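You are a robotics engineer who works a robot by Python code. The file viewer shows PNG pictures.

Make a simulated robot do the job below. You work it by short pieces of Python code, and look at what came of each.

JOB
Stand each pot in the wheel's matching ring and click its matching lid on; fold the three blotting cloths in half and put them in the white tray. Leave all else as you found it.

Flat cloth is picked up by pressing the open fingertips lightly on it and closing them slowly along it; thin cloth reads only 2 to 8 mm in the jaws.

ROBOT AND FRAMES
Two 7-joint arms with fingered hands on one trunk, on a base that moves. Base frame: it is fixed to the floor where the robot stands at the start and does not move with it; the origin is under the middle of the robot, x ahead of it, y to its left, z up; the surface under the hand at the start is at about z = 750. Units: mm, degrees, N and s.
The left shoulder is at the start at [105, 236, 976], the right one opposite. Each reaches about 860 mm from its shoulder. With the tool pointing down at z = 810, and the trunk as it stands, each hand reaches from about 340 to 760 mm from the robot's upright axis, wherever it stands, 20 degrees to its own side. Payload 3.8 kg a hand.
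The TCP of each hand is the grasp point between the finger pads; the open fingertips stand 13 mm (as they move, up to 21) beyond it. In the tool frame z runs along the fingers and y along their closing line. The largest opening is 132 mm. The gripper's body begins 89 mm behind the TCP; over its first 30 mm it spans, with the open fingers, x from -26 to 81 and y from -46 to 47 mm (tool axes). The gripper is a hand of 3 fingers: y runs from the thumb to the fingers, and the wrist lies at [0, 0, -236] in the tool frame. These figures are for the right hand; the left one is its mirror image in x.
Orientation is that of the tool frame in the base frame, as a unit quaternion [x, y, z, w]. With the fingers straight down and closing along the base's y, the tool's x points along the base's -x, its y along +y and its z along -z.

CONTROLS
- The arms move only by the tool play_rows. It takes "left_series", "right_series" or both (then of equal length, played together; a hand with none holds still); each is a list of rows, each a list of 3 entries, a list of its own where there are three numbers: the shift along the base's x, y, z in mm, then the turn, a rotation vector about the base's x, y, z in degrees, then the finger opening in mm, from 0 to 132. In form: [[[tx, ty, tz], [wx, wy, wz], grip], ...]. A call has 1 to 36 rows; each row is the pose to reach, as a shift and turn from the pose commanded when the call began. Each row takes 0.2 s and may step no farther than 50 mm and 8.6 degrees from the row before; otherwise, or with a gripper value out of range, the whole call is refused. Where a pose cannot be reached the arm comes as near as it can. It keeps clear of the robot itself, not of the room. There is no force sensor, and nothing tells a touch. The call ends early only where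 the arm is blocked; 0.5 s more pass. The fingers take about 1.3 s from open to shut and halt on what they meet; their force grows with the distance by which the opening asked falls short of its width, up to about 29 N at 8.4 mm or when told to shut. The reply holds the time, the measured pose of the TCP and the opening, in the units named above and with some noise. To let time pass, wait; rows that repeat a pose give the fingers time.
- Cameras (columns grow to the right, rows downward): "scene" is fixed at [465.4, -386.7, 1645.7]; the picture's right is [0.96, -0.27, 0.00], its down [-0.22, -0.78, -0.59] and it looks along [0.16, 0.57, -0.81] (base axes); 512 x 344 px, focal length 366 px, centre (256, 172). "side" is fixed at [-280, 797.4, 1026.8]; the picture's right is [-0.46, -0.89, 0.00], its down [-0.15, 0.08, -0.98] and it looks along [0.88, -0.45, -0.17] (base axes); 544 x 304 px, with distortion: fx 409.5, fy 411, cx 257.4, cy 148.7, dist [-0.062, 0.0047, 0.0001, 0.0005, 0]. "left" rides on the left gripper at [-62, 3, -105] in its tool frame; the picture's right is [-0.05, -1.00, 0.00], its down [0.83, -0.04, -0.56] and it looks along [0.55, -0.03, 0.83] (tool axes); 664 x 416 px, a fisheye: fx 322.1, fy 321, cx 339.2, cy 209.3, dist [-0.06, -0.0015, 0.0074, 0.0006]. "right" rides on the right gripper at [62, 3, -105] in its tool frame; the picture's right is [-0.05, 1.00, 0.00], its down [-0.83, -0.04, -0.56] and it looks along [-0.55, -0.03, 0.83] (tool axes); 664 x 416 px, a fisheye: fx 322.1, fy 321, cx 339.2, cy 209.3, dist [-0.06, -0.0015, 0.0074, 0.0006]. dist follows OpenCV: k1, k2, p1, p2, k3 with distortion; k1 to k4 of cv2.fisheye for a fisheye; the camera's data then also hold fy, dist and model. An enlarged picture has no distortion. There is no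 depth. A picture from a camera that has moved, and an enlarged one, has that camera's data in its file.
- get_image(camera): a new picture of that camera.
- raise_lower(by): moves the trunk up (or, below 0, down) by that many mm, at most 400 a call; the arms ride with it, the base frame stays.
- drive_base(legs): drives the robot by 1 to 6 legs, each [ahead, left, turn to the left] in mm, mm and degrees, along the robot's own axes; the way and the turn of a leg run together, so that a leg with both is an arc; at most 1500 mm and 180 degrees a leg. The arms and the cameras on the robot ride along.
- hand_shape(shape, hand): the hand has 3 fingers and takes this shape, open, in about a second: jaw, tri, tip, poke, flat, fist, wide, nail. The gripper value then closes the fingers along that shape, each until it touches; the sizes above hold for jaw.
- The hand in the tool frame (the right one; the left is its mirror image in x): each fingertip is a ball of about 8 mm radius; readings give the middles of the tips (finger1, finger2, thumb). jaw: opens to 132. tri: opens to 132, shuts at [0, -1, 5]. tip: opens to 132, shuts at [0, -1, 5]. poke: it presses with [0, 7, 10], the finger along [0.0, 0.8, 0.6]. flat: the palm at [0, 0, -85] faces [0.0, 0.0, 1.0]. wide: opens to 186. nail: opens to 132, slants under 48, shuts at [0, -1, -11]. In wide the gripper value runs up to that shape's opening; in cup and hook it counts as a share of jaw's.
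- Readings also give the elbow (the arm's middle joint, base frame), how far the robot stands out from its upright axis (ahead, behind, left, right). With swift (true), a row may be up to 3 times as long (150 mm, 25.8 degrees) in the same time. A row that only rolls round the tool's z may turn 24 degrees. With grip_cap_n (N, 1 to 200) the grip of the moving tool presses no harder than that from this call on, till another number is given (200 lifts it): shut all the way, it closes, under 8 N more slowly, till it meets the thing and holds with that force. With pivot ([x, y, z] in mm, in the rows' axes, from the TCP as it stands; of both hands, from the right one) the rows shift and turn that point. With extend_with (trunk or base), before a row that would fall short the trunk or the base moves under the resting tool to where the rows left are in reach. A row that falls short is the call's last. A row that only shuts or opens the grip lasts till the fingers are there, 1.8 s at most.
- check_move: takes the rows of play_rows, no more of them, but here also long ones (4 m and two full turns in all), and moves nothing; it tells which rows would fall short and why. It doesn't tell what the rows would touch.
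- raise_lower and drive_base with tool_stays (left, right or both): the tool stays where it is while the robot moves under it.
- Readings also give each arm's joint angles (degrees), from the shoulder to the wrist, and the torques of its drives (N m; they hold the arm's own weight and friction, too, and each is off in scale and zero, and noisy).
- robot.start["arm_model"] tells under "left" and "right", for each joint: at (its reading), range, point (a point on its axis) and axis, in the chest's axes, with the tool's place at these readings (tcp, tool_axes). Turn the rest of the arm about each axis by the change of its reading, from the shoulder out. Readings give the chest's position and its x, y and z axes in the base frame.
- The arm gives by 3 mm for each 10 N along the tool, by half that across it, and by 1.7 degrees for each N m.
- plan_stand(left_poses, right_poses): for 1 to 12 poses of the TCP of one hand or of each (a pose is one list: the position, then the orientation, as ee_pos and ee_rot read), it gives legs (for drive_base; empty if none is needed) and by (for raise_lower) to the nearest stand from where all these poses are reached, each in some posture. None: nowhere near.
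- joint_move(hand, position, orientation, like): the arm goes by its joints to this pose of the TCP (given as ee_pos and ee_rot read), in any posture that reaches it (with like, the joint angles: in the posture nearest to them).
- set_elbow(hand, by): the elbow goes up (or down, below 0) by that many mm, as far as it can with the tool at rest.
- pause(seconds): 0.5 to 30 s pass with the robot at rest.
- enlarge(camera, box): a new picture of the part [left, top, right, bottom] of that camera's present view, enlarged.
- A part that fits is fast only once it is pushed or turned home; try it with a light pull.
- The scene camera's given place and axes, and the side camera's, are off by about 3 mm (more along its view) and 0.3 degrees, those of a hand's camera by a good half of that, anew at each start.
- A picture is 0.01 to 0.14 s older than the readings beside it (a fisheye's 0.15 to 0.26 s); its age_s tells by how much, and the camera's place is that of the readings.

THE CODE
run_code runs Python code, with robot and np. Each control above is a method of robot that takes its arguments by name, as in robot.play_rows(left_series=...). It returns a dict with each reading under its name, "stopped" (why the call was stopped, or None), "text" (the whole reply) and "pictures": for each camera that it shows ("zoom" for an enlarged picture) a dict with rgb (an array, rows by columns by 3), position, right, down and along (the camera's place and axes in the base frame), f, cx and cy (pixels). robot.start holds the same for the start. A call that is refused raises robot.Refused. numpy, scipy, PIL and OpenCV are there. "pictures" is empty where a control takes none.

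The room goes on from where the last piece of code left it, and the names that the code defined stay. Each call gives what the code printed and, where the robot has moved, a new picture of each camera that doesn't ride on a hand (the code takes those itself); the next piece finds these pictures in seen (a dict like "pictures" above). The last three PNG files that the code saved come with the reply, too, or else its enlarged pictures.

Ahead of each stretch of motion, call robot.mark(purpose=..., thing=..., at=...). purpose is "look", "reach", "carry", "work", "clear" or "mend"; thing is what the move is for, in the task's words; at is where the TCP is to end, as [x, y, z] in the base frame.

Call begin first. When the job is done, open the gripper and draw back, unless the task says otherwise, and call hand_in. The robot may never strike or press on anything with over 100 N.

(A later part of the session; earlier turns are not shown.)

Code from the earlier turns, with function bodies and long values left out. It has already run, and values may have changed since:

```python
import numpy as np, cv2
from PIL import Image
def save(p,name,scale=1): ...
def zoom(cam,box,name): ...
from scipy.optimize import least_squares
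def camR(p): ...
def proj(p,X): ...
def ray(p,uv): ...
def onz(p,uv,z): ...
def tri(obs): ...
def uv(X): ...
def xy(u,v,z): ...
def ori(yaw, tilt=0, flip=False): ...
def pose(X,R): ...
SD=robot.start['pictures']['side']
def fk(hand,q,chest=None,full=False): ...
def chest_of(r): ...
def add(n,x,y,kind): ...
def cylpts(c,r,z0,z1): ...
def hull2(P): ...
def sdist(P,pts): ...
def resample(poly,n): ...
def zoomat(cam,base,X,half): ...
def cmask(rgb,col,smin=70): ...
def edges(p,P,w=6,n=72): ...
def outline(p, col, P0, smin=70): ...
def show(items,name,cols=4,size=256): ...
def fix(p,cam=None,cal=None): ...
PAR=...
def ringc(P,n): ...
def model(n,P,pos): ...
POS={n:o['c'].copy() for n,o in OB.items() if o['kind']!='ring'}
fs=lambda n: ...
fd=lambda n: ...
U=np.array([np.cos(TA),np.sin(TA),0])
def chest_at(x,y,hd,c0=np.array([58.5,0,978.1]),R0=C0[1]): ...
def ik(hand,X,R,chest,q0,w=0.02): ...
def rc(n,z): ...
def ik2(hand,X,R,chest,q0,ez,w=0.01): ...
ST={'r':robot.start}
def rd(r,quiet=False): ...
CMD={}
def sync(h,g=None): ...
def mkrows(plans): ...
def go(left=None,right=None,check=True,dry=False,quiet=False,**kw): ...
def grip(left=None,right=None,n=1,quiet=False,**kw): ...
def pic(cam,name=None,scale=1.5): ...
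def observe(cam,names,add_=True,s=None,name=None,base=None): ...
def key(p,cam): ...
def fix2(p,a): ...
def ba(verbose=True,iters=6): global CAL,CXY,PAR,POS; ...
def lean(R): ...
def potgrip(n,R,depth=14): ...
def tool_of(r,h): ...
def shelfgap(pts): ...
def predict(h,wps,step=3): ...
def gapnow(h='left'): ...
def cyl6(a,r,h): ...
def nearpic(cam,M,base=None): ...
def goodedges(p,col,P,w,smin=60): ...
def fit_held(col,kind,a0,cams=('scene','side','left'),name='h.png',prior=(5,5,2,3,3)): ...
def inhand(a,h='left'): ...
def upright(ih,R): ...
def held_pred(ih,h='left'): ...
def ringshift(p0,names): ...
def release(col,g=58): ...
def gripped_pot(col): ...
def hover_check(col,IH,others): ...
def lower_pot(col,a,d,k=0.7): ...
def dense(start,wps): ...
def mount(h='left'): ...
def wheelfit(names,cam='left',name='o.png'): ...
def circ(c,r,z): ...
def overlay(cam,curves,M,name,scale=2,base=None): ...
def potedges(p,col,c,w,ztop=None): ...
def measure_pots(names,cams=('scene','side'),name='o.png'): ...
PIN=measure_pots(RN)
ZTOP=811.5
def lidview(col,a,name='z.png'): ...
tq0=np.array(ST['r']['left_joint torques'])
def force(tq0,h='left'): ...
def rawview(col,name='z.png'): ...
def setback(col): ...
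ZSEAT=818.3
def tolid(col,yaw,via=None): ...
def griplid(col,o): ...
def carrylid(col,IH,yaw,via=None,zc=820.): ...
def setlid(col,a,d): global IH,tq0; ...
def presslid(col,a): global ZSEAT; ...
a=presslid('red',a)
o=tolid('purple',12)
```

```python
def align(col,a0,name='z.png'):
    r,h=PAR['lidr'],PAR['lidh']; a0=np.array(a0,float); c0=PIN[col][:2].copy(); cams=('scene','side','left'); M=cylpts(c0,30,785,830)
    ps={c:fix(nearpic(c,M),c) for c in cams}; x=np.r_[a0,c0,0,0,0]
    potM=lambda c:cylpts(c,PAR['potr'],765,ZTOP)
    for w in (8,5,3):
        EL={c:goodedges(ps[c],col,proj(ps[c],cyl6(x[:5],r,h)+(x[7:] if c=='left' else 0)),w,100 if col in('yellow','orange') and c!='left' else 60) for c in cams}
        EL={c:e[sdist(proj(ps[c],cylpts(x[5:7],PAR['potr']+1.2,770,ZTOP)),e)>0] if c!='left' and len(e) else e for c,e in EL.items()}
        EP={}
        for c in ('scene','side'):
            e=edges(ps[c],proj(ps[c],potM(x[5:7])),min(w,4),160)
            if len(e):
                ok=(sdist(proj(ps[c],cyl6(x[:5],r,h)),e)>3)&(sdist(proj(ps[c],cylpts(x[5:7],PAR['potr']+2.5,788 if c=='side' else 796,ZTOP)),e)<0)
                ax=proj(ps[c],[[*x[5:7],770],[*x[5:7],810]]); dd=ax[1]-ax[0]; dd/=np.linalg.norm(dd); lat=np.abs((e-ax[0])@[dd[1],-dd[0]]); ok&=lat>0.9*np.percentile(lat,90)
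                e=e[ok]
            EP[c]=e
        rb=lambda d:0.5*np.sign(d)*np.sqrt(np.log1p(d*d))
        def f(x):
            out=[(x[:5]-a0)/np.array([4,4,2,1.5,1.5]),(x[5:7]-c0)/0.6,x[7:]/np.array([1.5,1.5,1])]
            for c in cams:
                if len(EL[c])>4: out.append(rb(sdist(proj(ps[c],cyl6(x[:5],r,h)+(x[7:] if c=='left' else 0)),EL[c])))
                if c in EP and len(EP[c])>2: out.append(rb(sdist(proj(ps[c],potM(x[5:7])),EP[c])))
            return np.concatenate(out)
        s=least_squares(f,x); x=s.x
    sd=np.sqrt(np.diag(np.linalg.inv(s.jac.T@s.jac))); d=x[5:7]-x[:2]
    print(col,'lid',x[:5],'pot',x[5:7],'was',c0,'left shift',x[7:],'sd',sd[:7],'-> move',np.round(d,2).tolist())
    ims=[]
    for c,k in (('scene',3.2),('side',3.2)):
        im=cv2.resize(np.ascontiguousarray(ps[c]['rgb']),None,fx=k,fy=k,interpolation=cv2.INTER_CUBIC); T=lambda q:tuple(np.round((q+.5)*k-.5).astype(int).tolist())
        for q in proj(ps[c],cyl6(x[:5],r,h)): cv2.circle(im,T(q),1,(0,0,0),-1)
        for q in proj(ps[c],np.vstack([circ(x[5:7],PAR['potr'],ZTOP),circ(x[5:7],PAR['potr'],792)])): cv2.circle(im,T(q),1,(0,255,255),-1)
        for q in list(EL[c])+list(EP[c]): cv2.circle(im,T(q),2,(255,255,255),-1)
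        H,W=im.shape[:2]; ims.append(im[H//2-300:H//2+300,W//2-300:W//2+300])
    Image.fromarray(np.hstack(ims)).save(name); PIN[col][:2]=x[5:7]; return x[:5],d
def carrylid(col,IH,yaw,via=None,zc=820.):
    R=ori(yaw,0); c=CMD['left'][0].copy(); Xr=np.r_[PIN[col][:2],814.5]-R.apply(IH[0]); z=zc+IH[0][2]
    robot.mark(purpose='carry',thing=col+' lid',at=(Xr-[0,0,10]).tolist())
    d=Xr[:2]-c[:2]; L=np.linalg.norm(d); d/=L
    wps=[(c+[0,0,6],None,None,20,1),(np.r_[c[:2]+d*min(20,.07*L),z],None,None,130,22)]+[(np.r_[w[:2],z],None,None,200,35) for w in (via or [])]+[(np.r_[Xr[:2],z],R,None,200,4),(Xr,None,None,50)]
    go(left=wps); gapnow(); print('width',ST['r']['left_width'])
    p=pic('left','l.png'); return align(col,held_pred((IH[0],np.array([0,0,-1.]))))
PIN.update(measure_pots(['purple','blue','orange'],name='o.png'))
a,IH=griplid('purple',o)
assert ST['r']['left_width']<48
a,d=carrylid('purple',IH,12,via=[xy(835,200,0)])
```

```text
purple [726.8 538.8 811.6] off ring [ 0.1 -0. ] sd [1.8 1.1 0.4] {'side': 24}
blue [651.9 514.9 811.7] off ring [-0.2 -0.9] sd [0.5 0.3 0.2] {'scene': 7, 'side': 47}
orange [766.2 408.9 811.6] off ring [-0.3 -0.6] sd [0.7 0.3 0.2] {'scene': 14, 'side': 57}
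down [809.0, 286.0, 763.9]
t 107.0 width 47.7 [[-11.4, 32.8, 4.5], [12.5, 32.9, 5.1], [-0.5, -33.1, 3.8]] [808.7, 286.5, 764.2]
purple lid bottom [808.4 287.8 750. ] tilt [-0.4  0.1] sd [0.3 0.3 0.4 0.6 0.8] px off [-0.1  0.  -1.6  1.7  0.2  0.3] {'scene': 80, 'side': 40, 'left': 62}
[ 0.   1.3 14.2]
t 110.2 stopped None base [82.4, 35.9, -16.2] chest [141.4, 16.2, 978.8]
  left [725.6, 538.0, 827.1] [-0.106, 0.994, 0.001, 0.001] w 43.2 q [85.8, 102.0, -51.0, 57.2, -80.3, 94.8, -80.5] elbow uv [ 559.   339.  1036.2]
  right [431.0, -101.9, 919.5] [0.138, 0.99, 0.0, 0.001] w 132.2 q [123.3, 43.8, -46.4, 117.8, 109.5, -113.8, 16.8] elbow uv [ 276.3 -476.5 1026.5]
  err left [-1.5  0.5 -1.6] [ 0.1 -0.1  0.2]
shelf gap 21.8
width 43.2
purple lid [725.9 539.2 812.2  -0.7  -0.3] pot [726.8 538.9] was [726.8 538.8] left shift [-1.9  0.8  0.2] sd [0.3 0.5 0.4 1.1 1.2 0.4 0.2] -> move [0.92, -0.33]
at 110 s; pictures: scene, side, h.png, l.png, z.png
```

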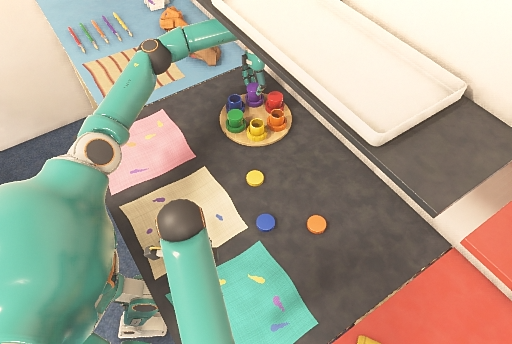

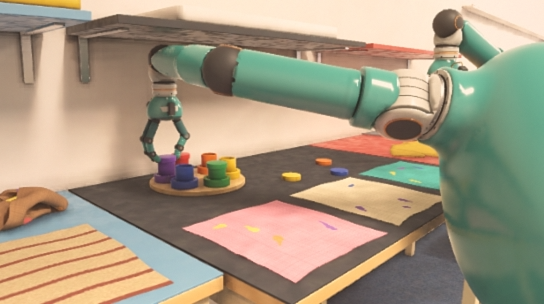

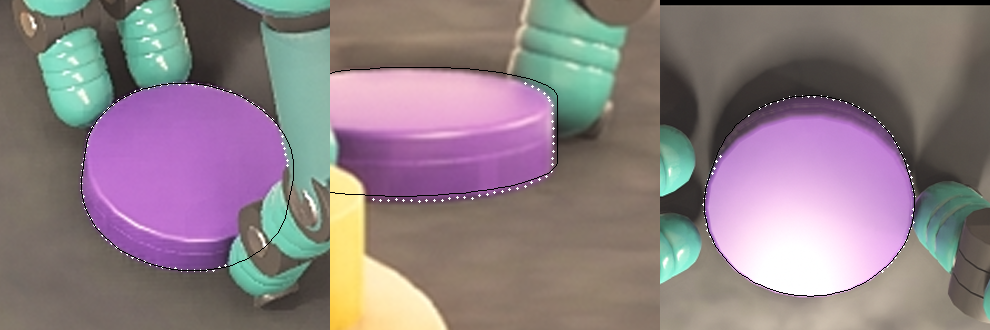

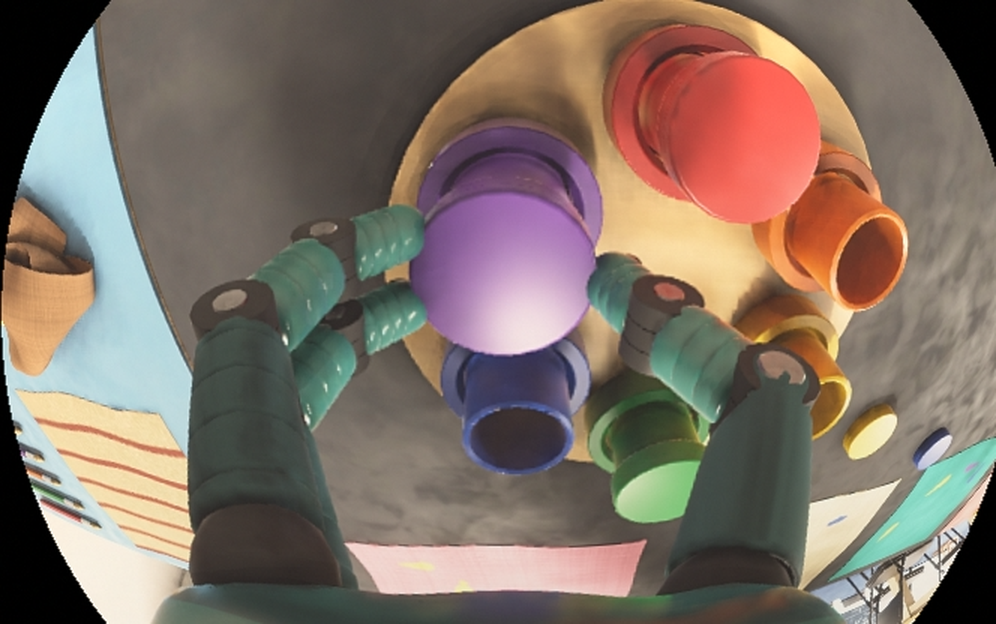

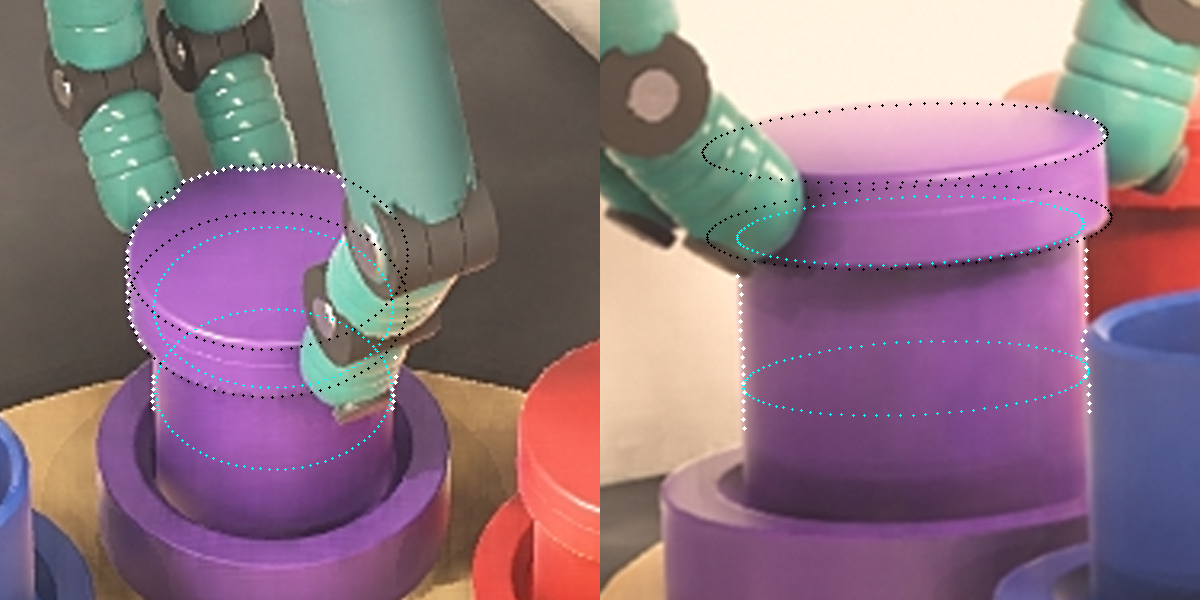

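```python
def setlid(col,a,d):
    global IH,tq0
    tp,tR=tool_of(ST['r'],'left'); IH=(inhand(a)[0],np.array([0,0,-1.])); tq0=np.array(ST['r']['left_joint torques'])
    c=CMD['left'][0]+[d[0],d[1],0]; dz=a[2]-805.3
    go(left=[(c+[0,0,-min(1.5,max(0,a[2]-813))],None,None,10,0.3),(c+[0,0,-dz],None,None,20)],quiet=True); print('err',np.array(ST['r']['left_ee_pos'])-CMD['left'][0],'force',force(tq0))
    return align(col,held_pred(IH))
a,d=setlid('purple',a,[0.6,-0.3])
```

```text
err [ 0.   0.4 -0.9] force [-0.  -0.1  0.6]
purple lid [727.3 539.1 806.1  -0.3  -0.4] pot [726.9 539. ] was [726.8 538.9] left shift [-1.3 -0.2  0.1] sd [0.3 0.6 0.4 1.2 1.3 0.4 0.2] -> move [-0.37, -0.06]
at 111 s; pictures: scene, side, z.png
```

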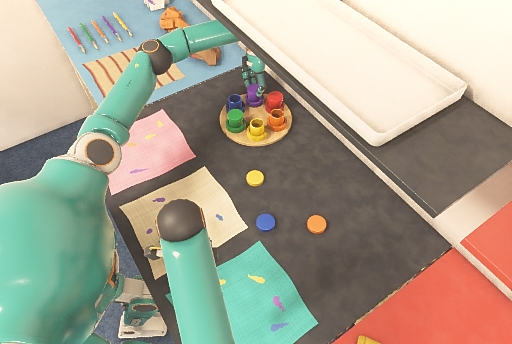

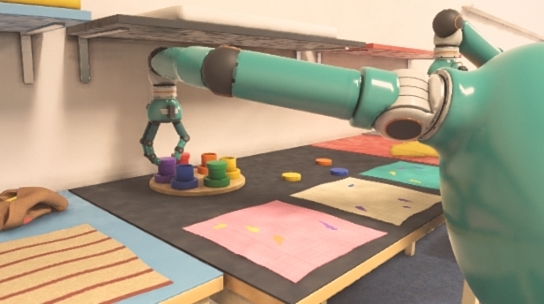

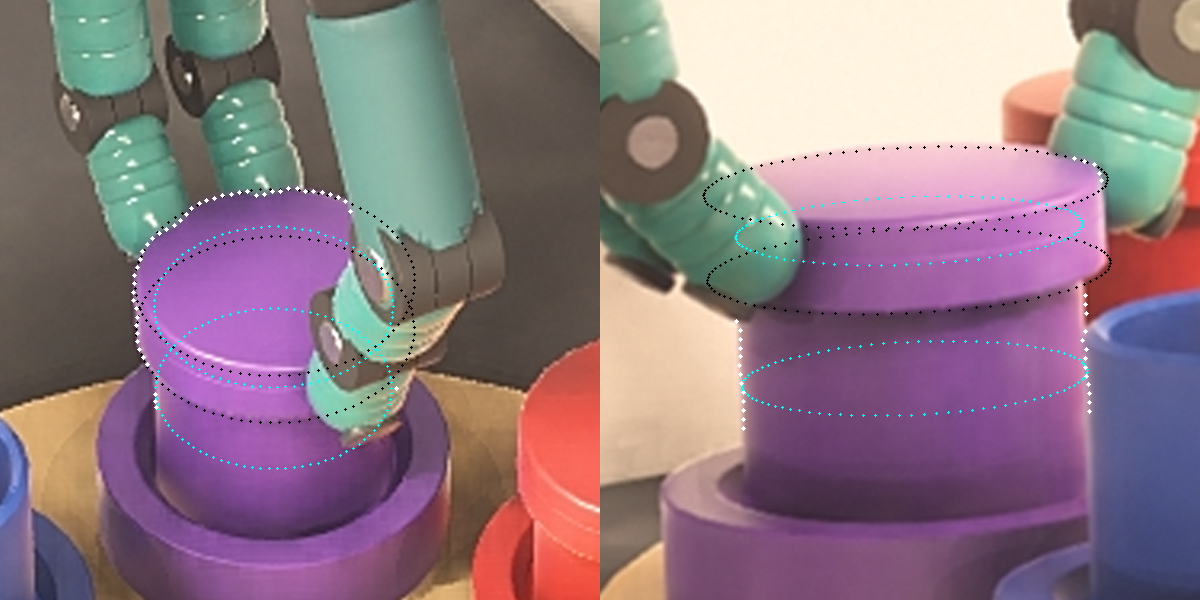

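```python
def presslid(col,a):
    global ZSEAT
    robot.mark(purpose='work',thing=col+' lid',at=(CMD['left'][0]+[0,0,-2]).tolist())
    go(left=[(CMD['left'][0]+[0,0,-(a[2]-804.3)-9],None,None,18)],quiet=True); tp,_=tool_of(ST['r'],'left'); print('pressed: err',tp-CMD['left'][0],'force',force(tq0)); ZSEAT=tp[2]+1.2
    a,_=align(col,np.r_[PIN[col][:2],804.5,0,0],'z0.png')
    go(left=[(np.r_[CMD['left'][0][:2],tp[2]+12],None,None,50)],quiet=True); print('pulled to',ST['r']['left_ee_pos'],'force',force(tq0)); gapnow()
    a=fit_held(col,'lid',held_pred(IH),prior=(4,4,3,3,3),name=None); rawview(col); return a
a=presslid('purple',a)
```

```text
pressed: err [-0.9 -0.4  6.1] force [ -0.    0.6 -11.5]
purple lid [726.9 539.3 803.7  -0.3  -0.2] pot [726.9 539.1] was [726.9 539. ] left shift [-1.  -0.7 -0.2] sd [0.3 0.4 0.4 1.  1.2 0.5 0.2] -> move [0.03, -0.2]
pulled to [725.6, 536.1, 828.1] force [-0.4 -0.2  1.6]
shelf gap 19.4
purple lid bottom [727.  538.5 813.3] tilt [-0.8  0.4] sd [0.4 0.3 0.5 1.1 1.1] px off [ 0.2 -0.1 -1.2 -0.6  0.1  0. ] {'scene': 46, 'side': 16, 'left': 25}
at 113 s; pictures: scene, side, z0.png, z.png
```

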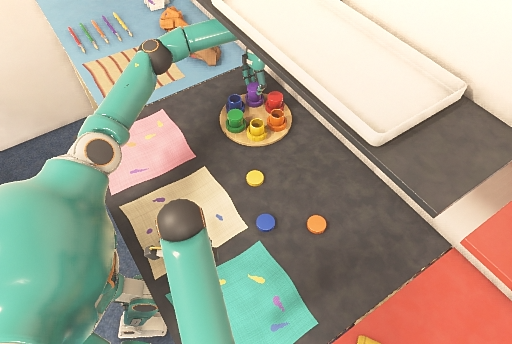

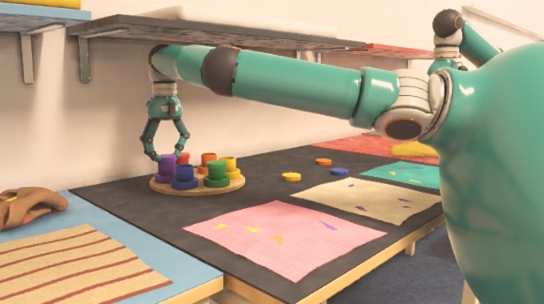

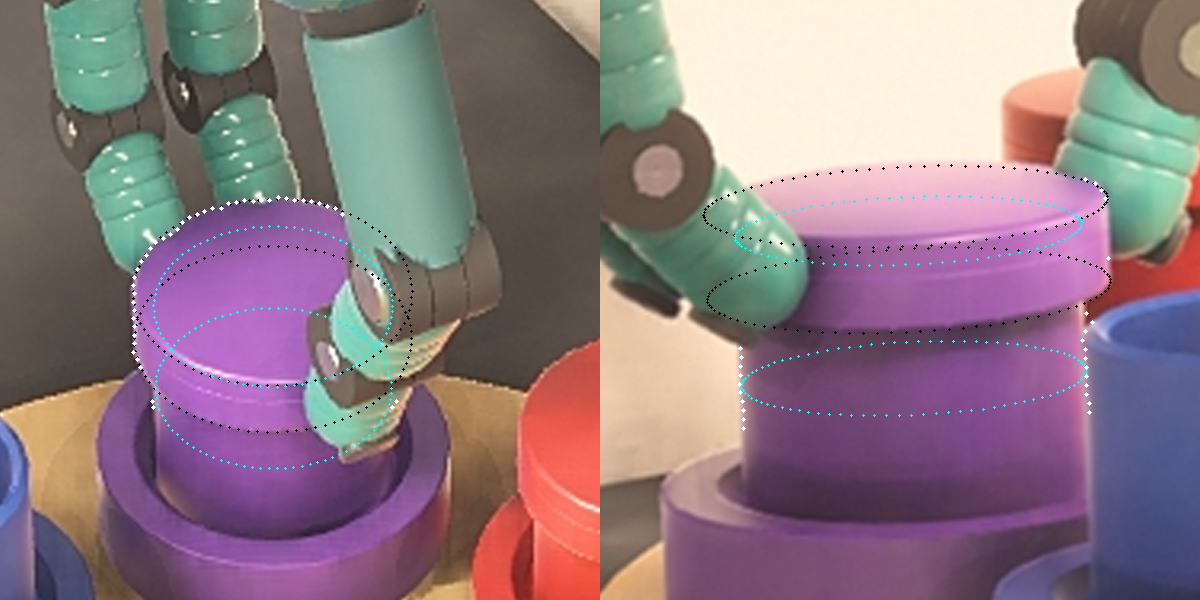

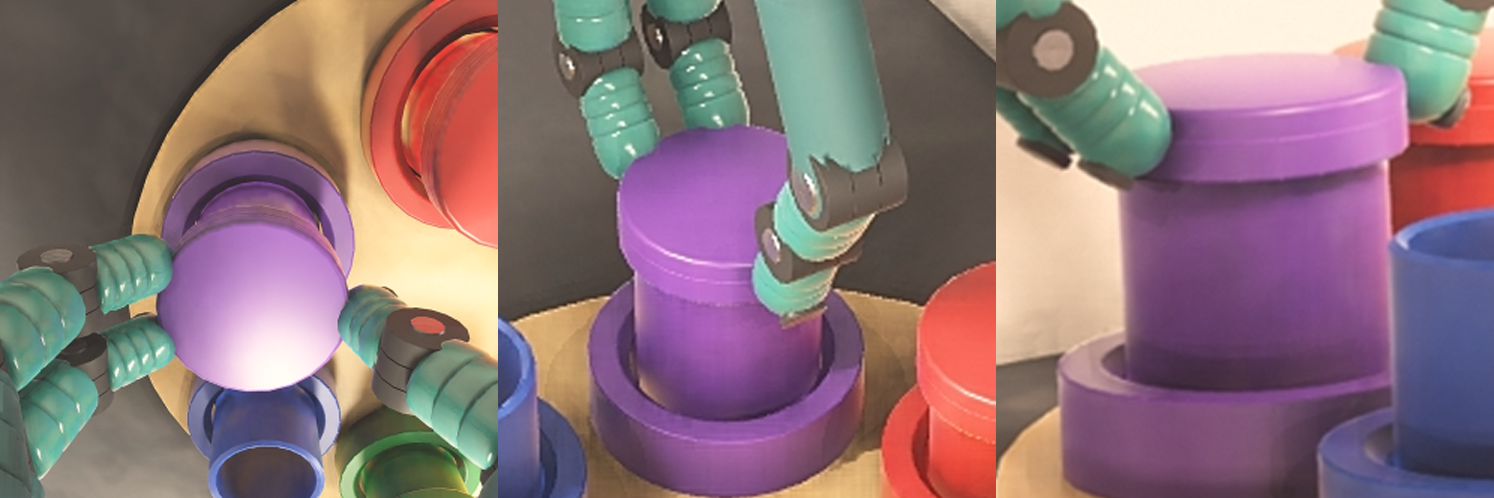

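```python
setback('purple')
def tolid(col,yaw,via=None):
    c=CMD['left'][0].copy(); R=ori(yaw,0); X=np.r_[POS[col+' lid'],763.6]
    robot.mark(purpose='reach',thing=col+' lid',at=X.tolist())
    d=X[:2]-c[:2]; L=np.linalg.norm(d); d/=L
    wps=[(np.r_[c[:2],837],None,None,90,5)]+(via or [])+[(np.r_[X[:2]-d*min(40,0.2*L),833],R,70,220,35),(X+[0,0,26],None,None,140,10),(X+[0,0,12],None,None,80)]
    predict('left',wps,5); go(left=wps); gapnow()
    p=pic('left','l.png'); o=observe('left',[col+' lid'],name='o.png',base=p); return o
o=tolid('orange',10)
```

```text
set [725.8, 536.6, 819.3] [-1.9 -0.6  0.5]
[857.1 289.  818.8] [ 85. 101. -51.  57. -80.  94. -81.] 0.0 elbow [ 563.   337.  1029.7] gap 29
[828.4 177.1 836. ] [ 90.  99. -48.  74. -83.  98. -61.] 0.0 elbow [ 572.   324.7 1028.8] gap 12
[774.5 -34.  834.2] [104.  76. -50.  82. -90. 105. -33.] 0.0 elbow [624.4 213.6 995.8] gap 13
[ 731.9 -200.4  796.4] [112.  51. -57.  68. -98. 102. -23.] 0.0 elbow [625.1  72.6 974. ] gap 51
[ 730.4 -206.5  775.6] [110.  50. -57.  68. -99. 100. -23.] 0.0 elbow [623.8  68.8 963.9] gap 72
t 119.3 stopped None base [82.4, 35.9, -16.2] chest [140.0, 16.4, 978.8]
  left [756.0, 27.2, 775.0] [-0.09, 0.996, 0.001, 0.0] w 68.3 q [113.1, 51.5, -62.8, 68.5, -94.9, 97.6, -22.1] elbow uv [624.7  72.5 976. ]
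  right [431.1, -102.0, 918.4] [0.138, 0.99, 0.0, 0.001] w 132.2 q [123.5, 43.8, -46.3, 117.8, 109.6, -113.9, 16.8] elbow uv [ 277.1 -477.2 1024.1]
  err left [-2.5  0.5 -0.6] [0.1 0.  0.3]
shelf gap 72.8
orange lid shift [-0.1  0.8] med 0.69 72
at 119 s; pictures: scene, side, l.png, o.png
```

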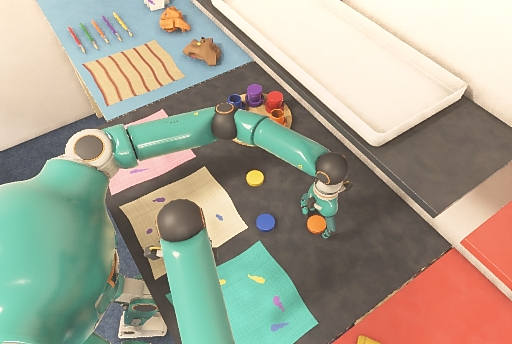

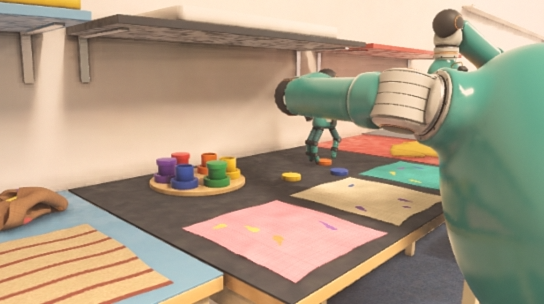

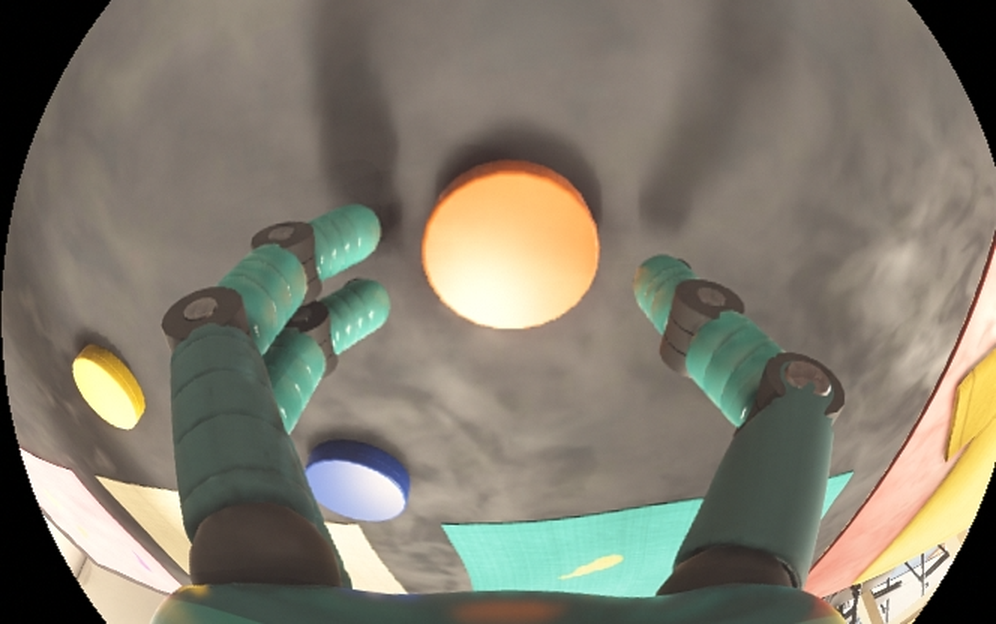

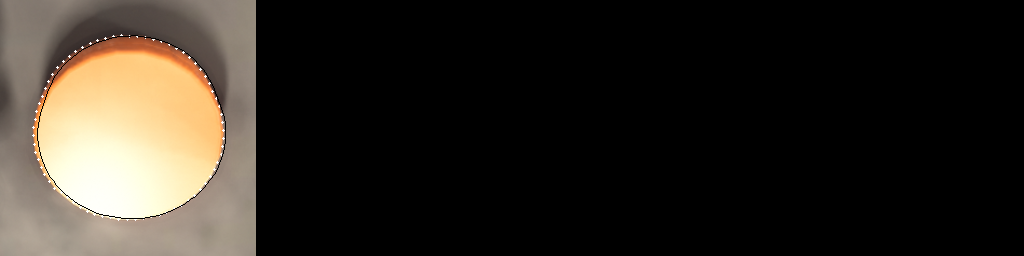

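```python
a,IH=griplid('orange',o)
assert ST['r']['left_width']<49
IH=(IH[0]*[1,0,1]+[0,2.2,0],IH[1])
a,d=carrylid('orange',IH,33,via=[xy(850,60,0)])
```

```text
down [759.1, 25.3, 764.7]
t 121.6 width 47.9 [[-12.2, 31.7, 4.8], [12.5, 31.6, 4.9], [0.4, -33.2, 3.2]] [758.0, 25.9, 765.0]
orange lid bottom [757.   28.2 749.8] tilt [-0.3 -0.2] sd [0.3 0.3 0.5 0.8 1. ] px off [ 2.9  1.8 -0.3 -0.4 -0.4  0.3] {'scene': 55, 'side': 20, 'left': 52}
[ 0.6  2.4 15.2]
t 125.7 stopped None base [82.4, 35.9, -16.2] chest [139.9, 16.4, 978.8]
  left [766.2, 408.2, 828.4] [-0.284, 0.959, -0.001, 0.001] w 44.1 q [99.4, 92.1, -55.7, 65.8, -85.7, 98.3, -41.3] elbow uv [ 592.8  291.4 1022.3]
  right [431.1, -102.0, 918.4] [0.138, 0.99, 0.0, 0.001] w 132.2 q [123.5, 43.8, -46.3, 117.8, 109.6, -113.9, 16.8] elbow uv [ 275.2 -473.1 1025.6]
  err left [-1.7  0.8 -1.3] [-0.1 -0.1 -0. ]
shelf gap 18.9
width 44.1
orange lid [765.4 408.2 814.9  -0.8  -0.8] pot [766.1 409.2] was [766.2 408.9] left shift [-0.9  0.3  0.2] sd [0.6 0.6 0.4 1.2 1.  0.3 0.2] -> move [0.66, 0.93]
at 126 s; pictures: scene, side, h.png, l.png, z.png
```

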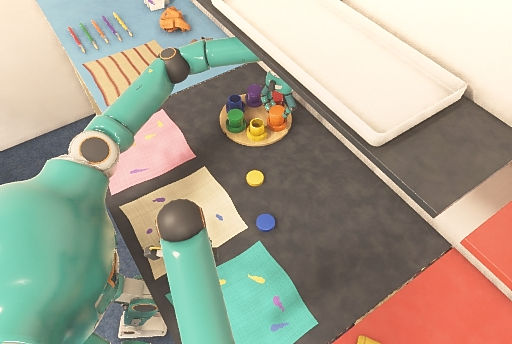

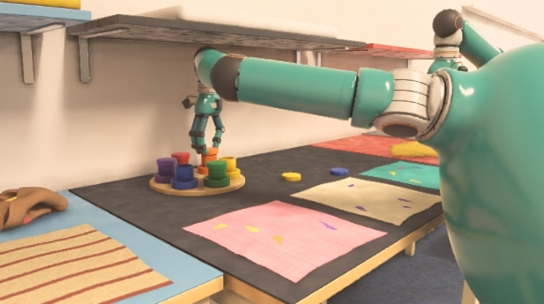

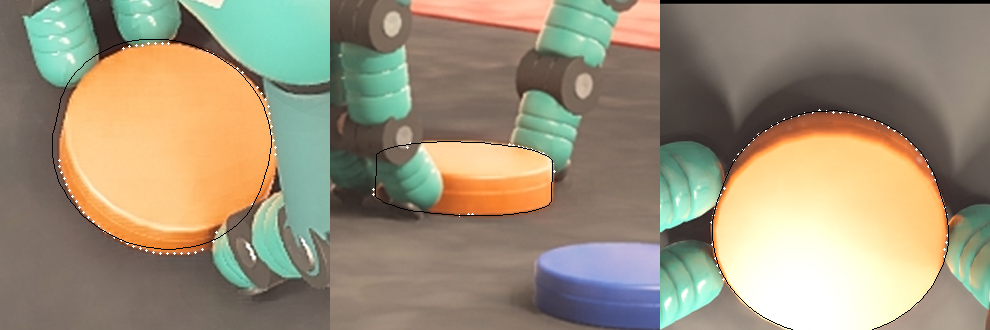

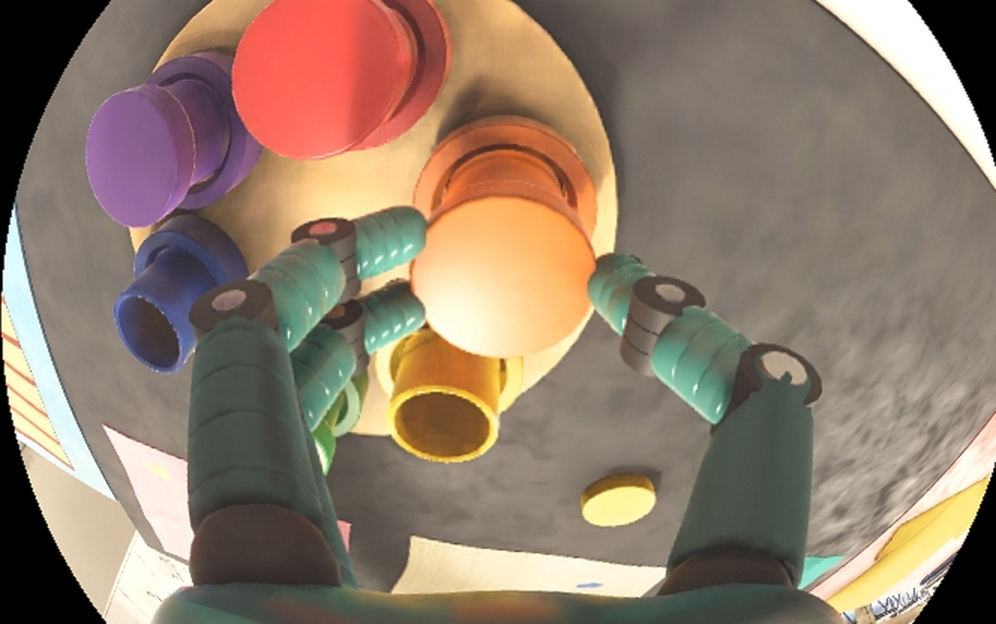

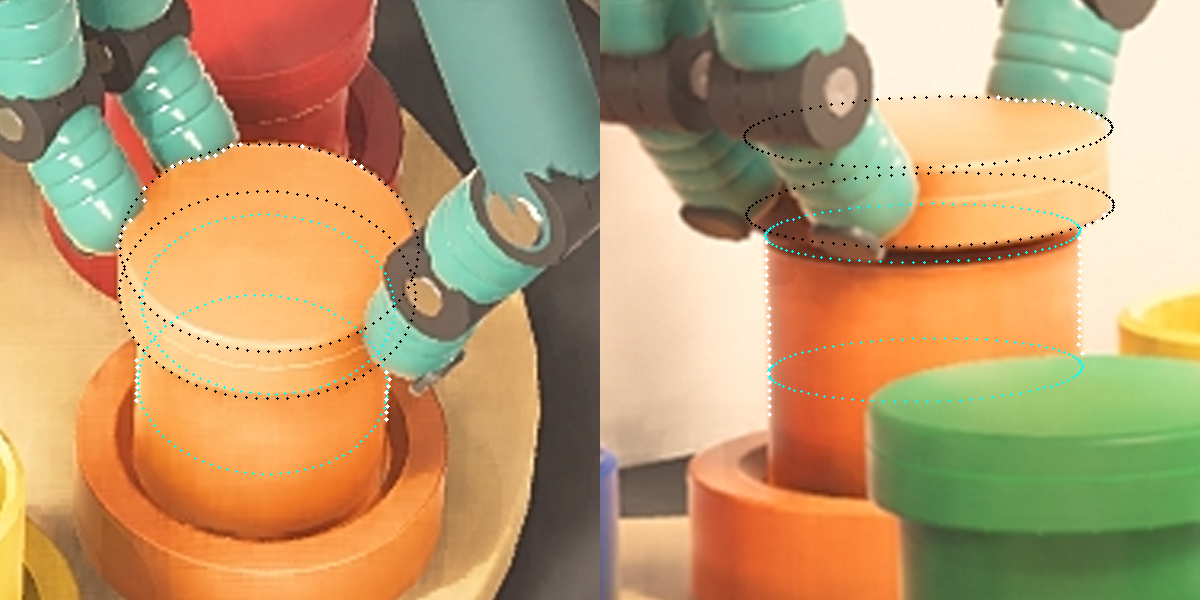

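```python
a,d=setlid('orange',a,[0.6,0.5])
```

```text
err [-0.6 -0.3  0.2] force [-0.4 -0.3 -0.1]
orange lid [767.8 408.  805.8  -0.6  -0.5] pot [766.1 409. ] was [766.1 409.2] left shift [-0.3 -0.2 -0. ] sd [0.5 0.4 0.3 0.9 1.1 0.4 0.2] -> move [-1.62, 1.0]
at 127 s; pictures: scene, side, z.png
```

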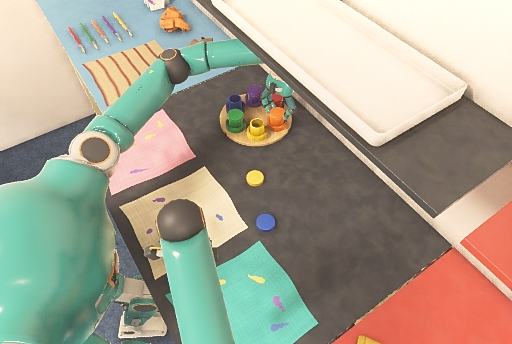

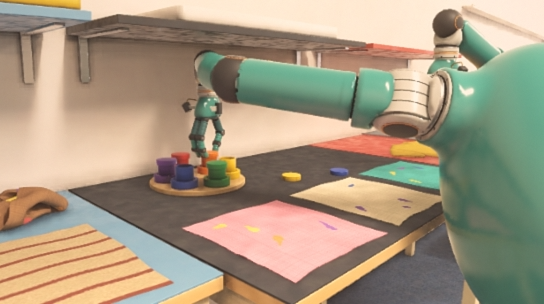

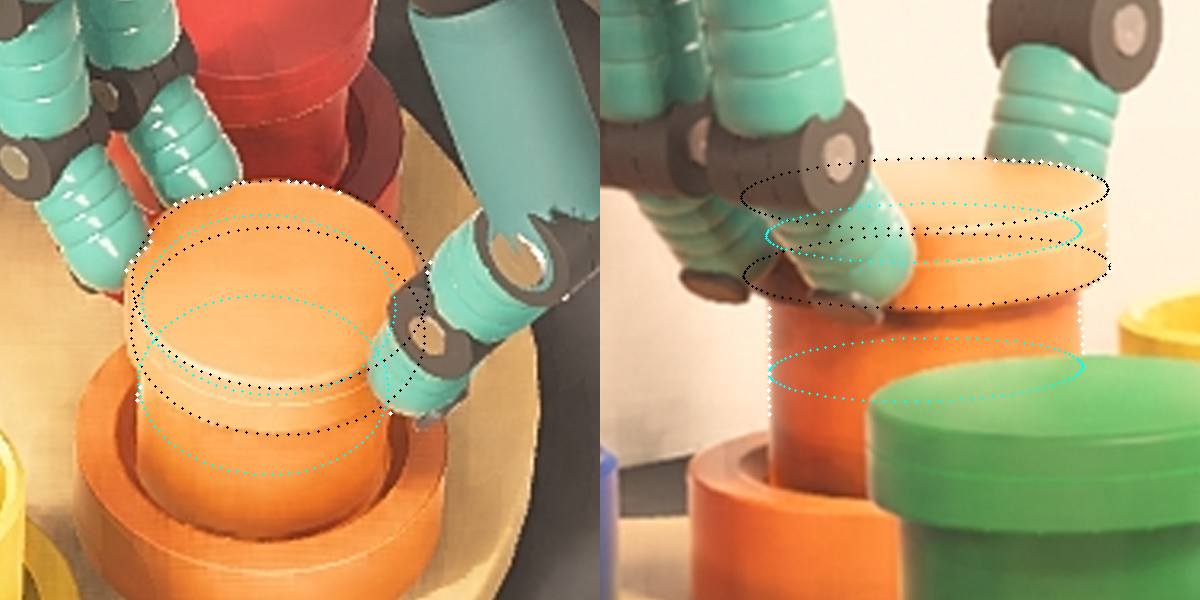

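```python
def presslid(col,a):
    global ZSEAT
    robot.mark(purpose='work',thing=col+' lid',at=(CMD['left'][0]+[0,0,-2]).tolist())
    go(left=[(CMD['left'][0]+[0,0,-(a[2]-804.3)-9.5],None,None,18)],quiet=True); tp,_=tool_of(ST['r'],'left'); print('pressed: err',tp-CMD['left'][0],'force',force(tq0)); ZSEAT=tp[2]+1.2
    a,_=align(col,np.r_[PIN[col][:2],804.5,0,0],'z0.png')
    go(left=[(np.r_[CMD['left'][0][:2],tp[2]+13.3],None,None,50)],quiet=True); print('pulled to',ST['r']['left_ee_pos'],'force',force(tq0)); gapnow()
    a=fit_held(col,'lid',held_pred(IH),prior=(4,4,3,3,3),name=None); rawview(col); return a
a=presslid('orange',a)
```

```text
pressed: err [-0.2  0.4  8.5] force [ -0.2  -1.7 -14.6]
orange lid [766.4 408.7 804.1  -0.7  -0.8] pot [766.1 408.8] was [766.1 409. ] left shift [-0.7  0.1 -0.1] sd [0.4 0.3 0.3 0.9 1.  0.6 0.3] -> move [-0.27, 0.08]
pulled to [767.9, 409.2, 829.8] force [-0.4 -0.3  1.8]
shelf gap 17.2
orange lid bottom [767.9 408.8 815.4] tilt [-1.  -1.9] sd [1.1 0.9 0.8 0.9 0.9] px off [ 0.1  0.3 -0.1  0.   0.   0. ] {'scene': 25, 'side': 40}
at 129 s; pictures: scene, side, z0.png, z.png
```

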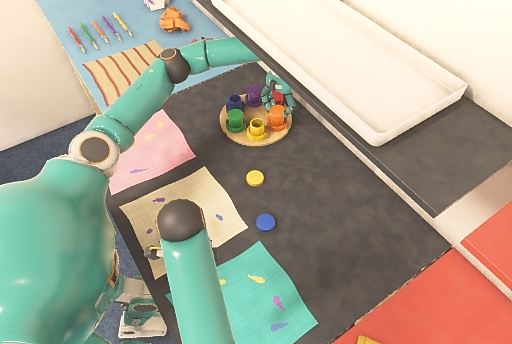

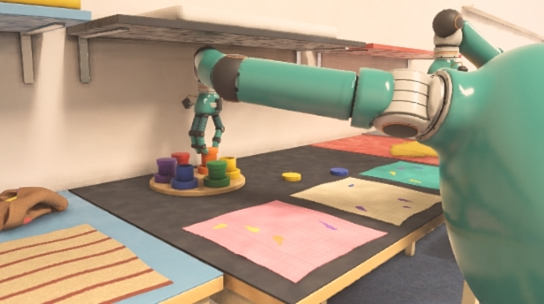

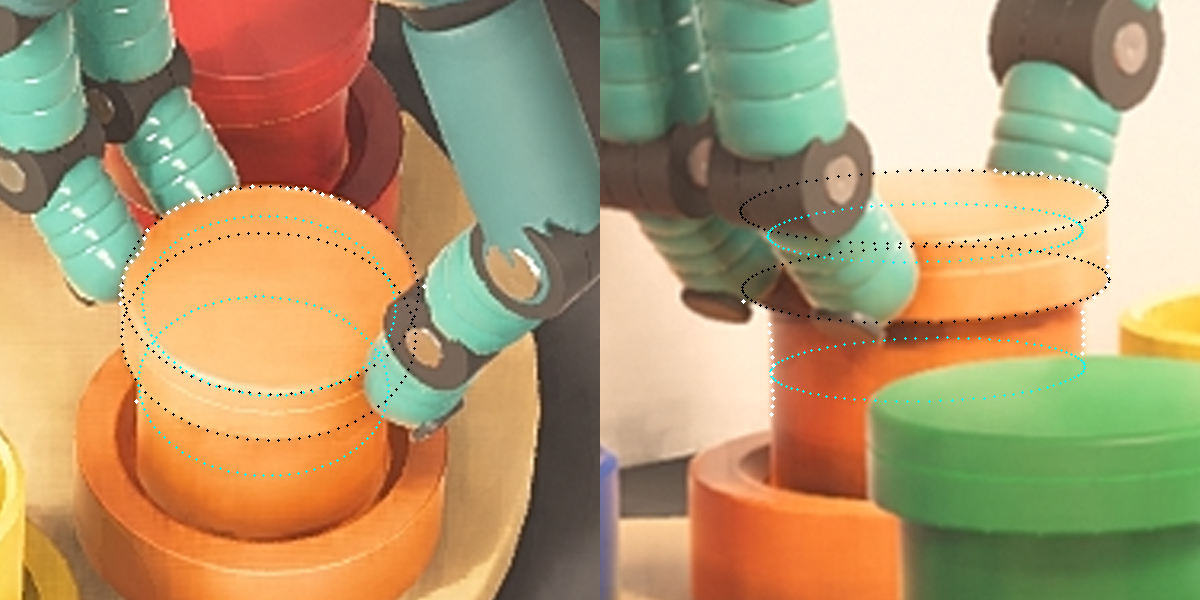

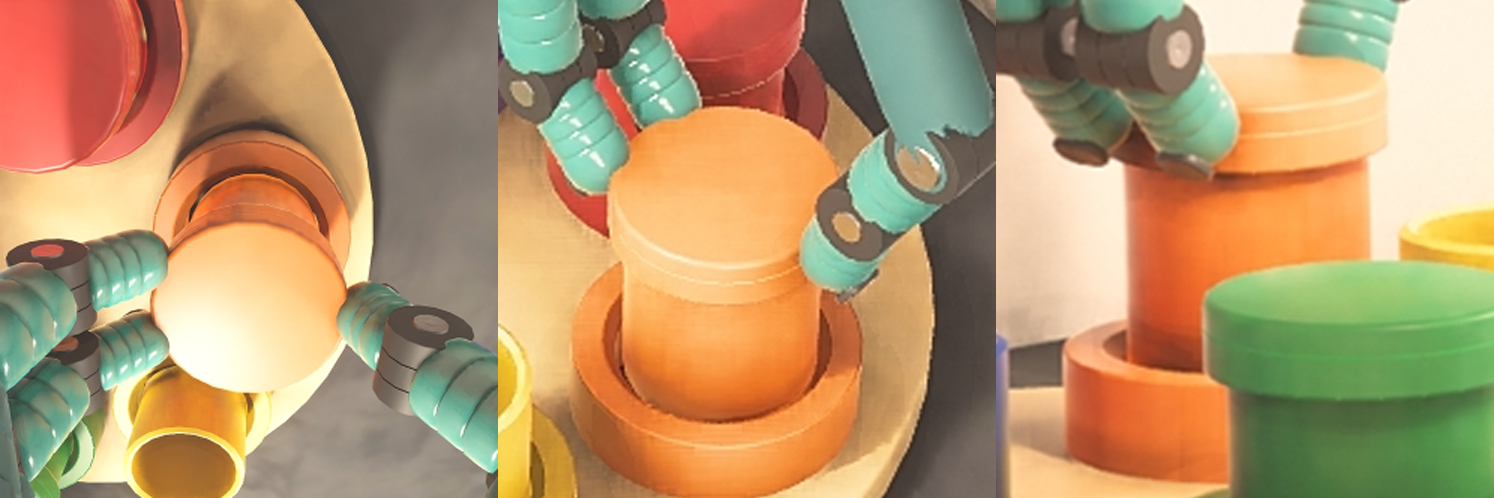

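```python
setback('orange')
o=tolid('blue',14)
```

```text
set [768.5, 407.8, 819.2] [ 0.  -0.1 -0.4]
[856.4 153.4 819.6] [ 98.  92. -55.  66. -86.  97. -41.] 0.0 elbow [ 594.5  292.2 1016.1] gap 28
[783.1  68.2 835.6] [100.  92. -54.  87. -83.  99. -26.] 0.0 elbow [ 592.9  293.5 1022.7] gap 12
[648.  -89.  829.7] [108.  75. -55. 106. -83. 102.  -2.] 0.0 elbow [ 627.3  202.3 1001.8] gap 62
[ 617.1 -125.   775.6] [105.  68. -58. 109. -89.  97.   5.] 0.0 elbow [632.3 171.2 973.8] gap 120
t 134.1 stopped None base [82.4, 35.9, -16.2] chest [141.9, 17.4, 979.1]
  left [625.1, 70.0, 777.0] [-0.122, 0.993, -0.002, 0.001] w 68.0 q [105.9, 68.7, -59.8, 109.0, -88.2, 96.1, 4.8] elbow uv [633.6 174.  978.2]
  right [430.7, -101.6, 919.0] [0.138, 0.99, 0.0, 0.001] w 132.2 q [123.6, 43.8, -46.3, 117.7, 109.7, -113.9, 16.8] elbow uv [ 273.8 -477.6 1024.9]
  err left [-0.7  0.4  1.4] [-0.2 -0.1  0. ]
shelf gap 119.8
blue lid shift [0.4 0.5] med 0.55 70
at 134 s; pictures: scene, side, l.png, o.png
```

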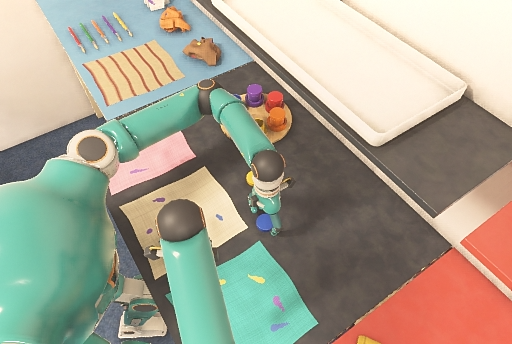

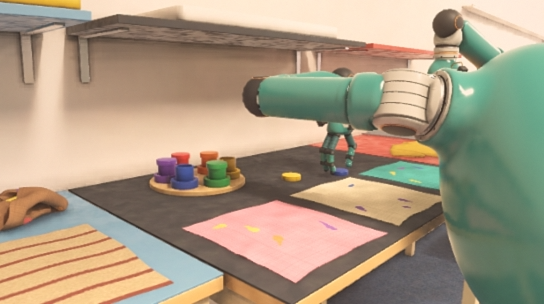

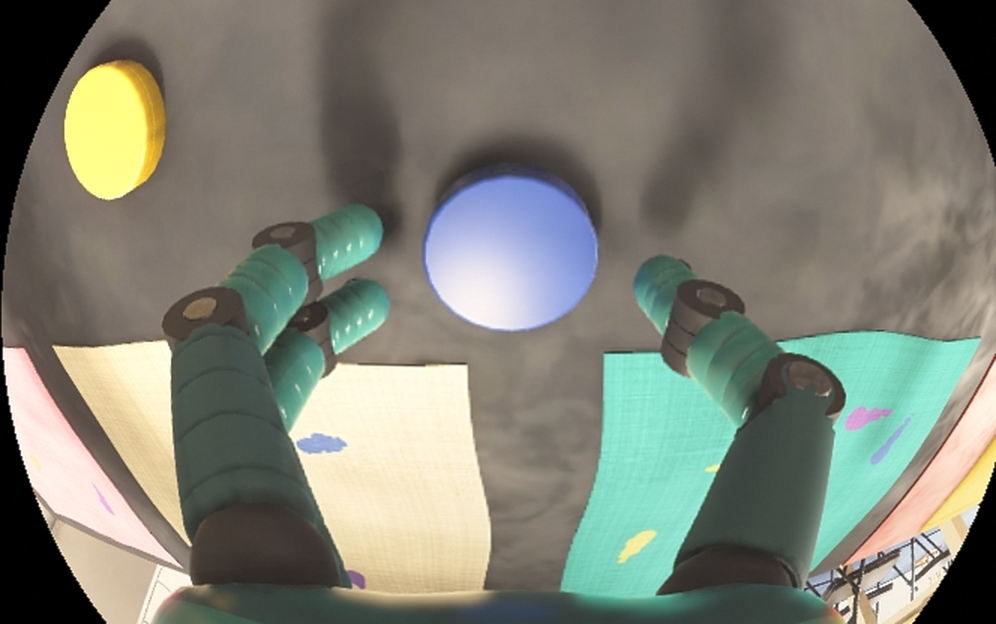

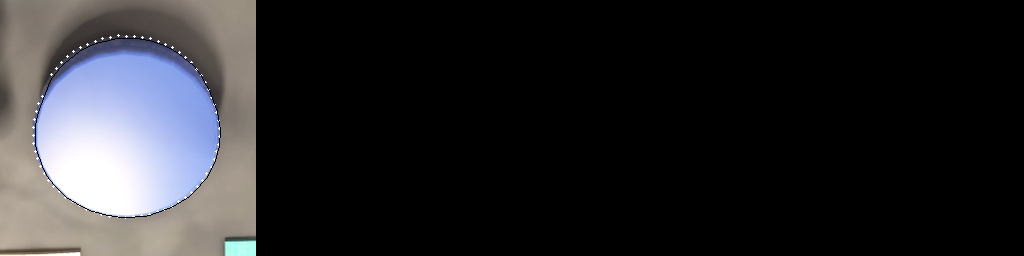

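```python
a,IH=griplid('blue',o)
assert ST['r']['left_width']<49
IH=(IH[0]*[1,0,1]+[0,2.0,0],IH[1])
a,d=carrylid('blue',IH,26,via=[xy(672,215,0),xy(705,305,0)],zc=821)
```

```text
down [625.8, 67.1, 765.2]
t 136.0 width 51.0 [[-11.6, 38.2, 4.8], [12.9, 38.1, 5.3], [-1.0, -31.0, 5.6]] [626.3, 69.1, 764.5]
blue lid bottom [626.2  72.2 749.7] tilt [-0.2 -0.3] sd [0.3 0.3 0.4 0.7 1. ] px off [-3.  -1.5 -0.6  0.9  0.4 -0.1] {'scene': 36, 'side': 43, 'left': 62}
[-0.6  3.  14.8]
Traceback (most recent call last):
  File "code76", line 3, in <module>
    assert ST['r']['left_width']<49
           ^^^^^^^^^^^^^^^^^^^^^^^^
AssertionError
at 136 s; pictures: scene, side, l.png, h.png
```

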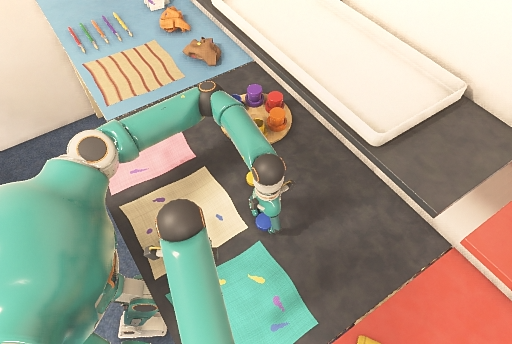

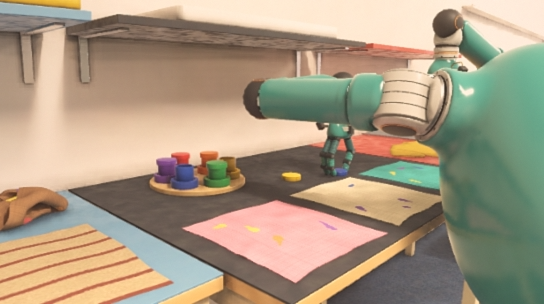

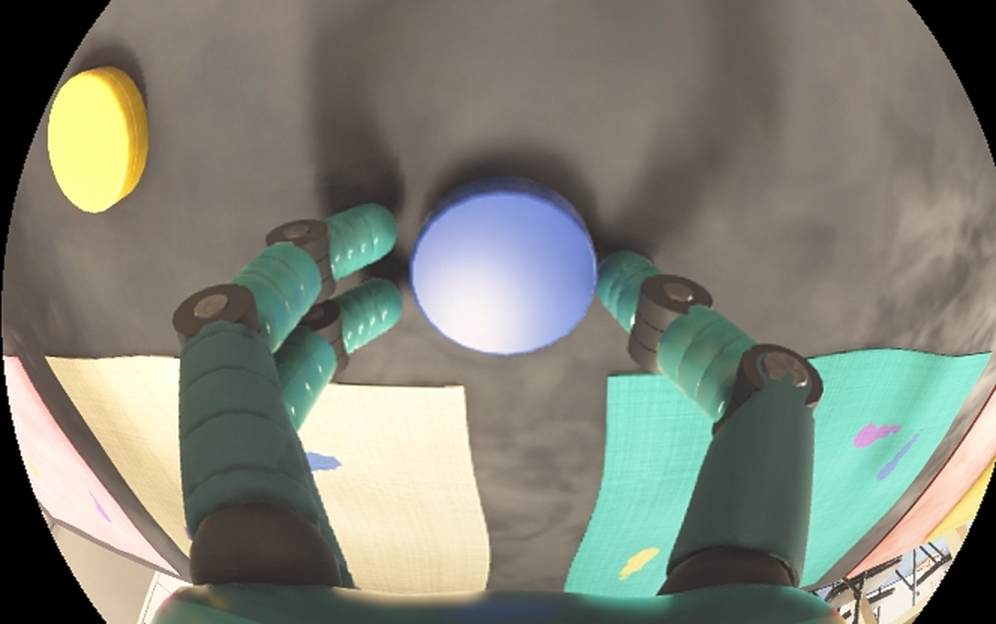

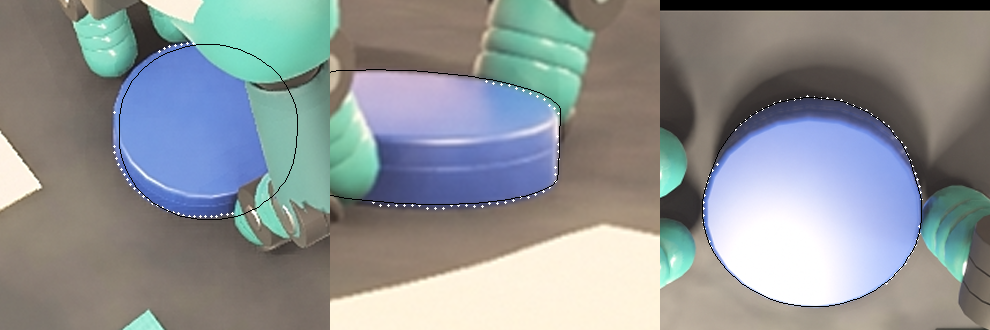

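```python
r=rd(robot.play_rows(left_series=[[[0,0,0.5],[0,0,0],0]]*3),True); CMD['left'][0]=CMD['left'][0]+[0,0,0.5]; print(r['left_width'],r['left_fingertips'],r['left_ee_pos'])
p=pic('left','l.png'); a=fit_held('blue','lid',np.r_[a[:2],PAR['zt'],0,0],prior=(4,4,1,2,2)); IH=inhand(a); print(IH[0])
```

```text
42.8 [[-12.4, 36.7, 4.7], [12.9, 38.1, 5.3], [-0.7, -21.4, 4.5]] [627.6, 67.9, 764.9]
blue lid bottom [624.1  77.2 750. ] tilt [-1.5 -0.4] sd [0.3 0.3 0.5 0.8 1. ] px off [-0.5  1.1  1.2  0.  -0.2 -0.1] {'scene': 51, 'side': 43, 'left': 49}
[ 1.1  9.8 14.9]
at 137 s; pictures: scene, side, l.png, h.png
```

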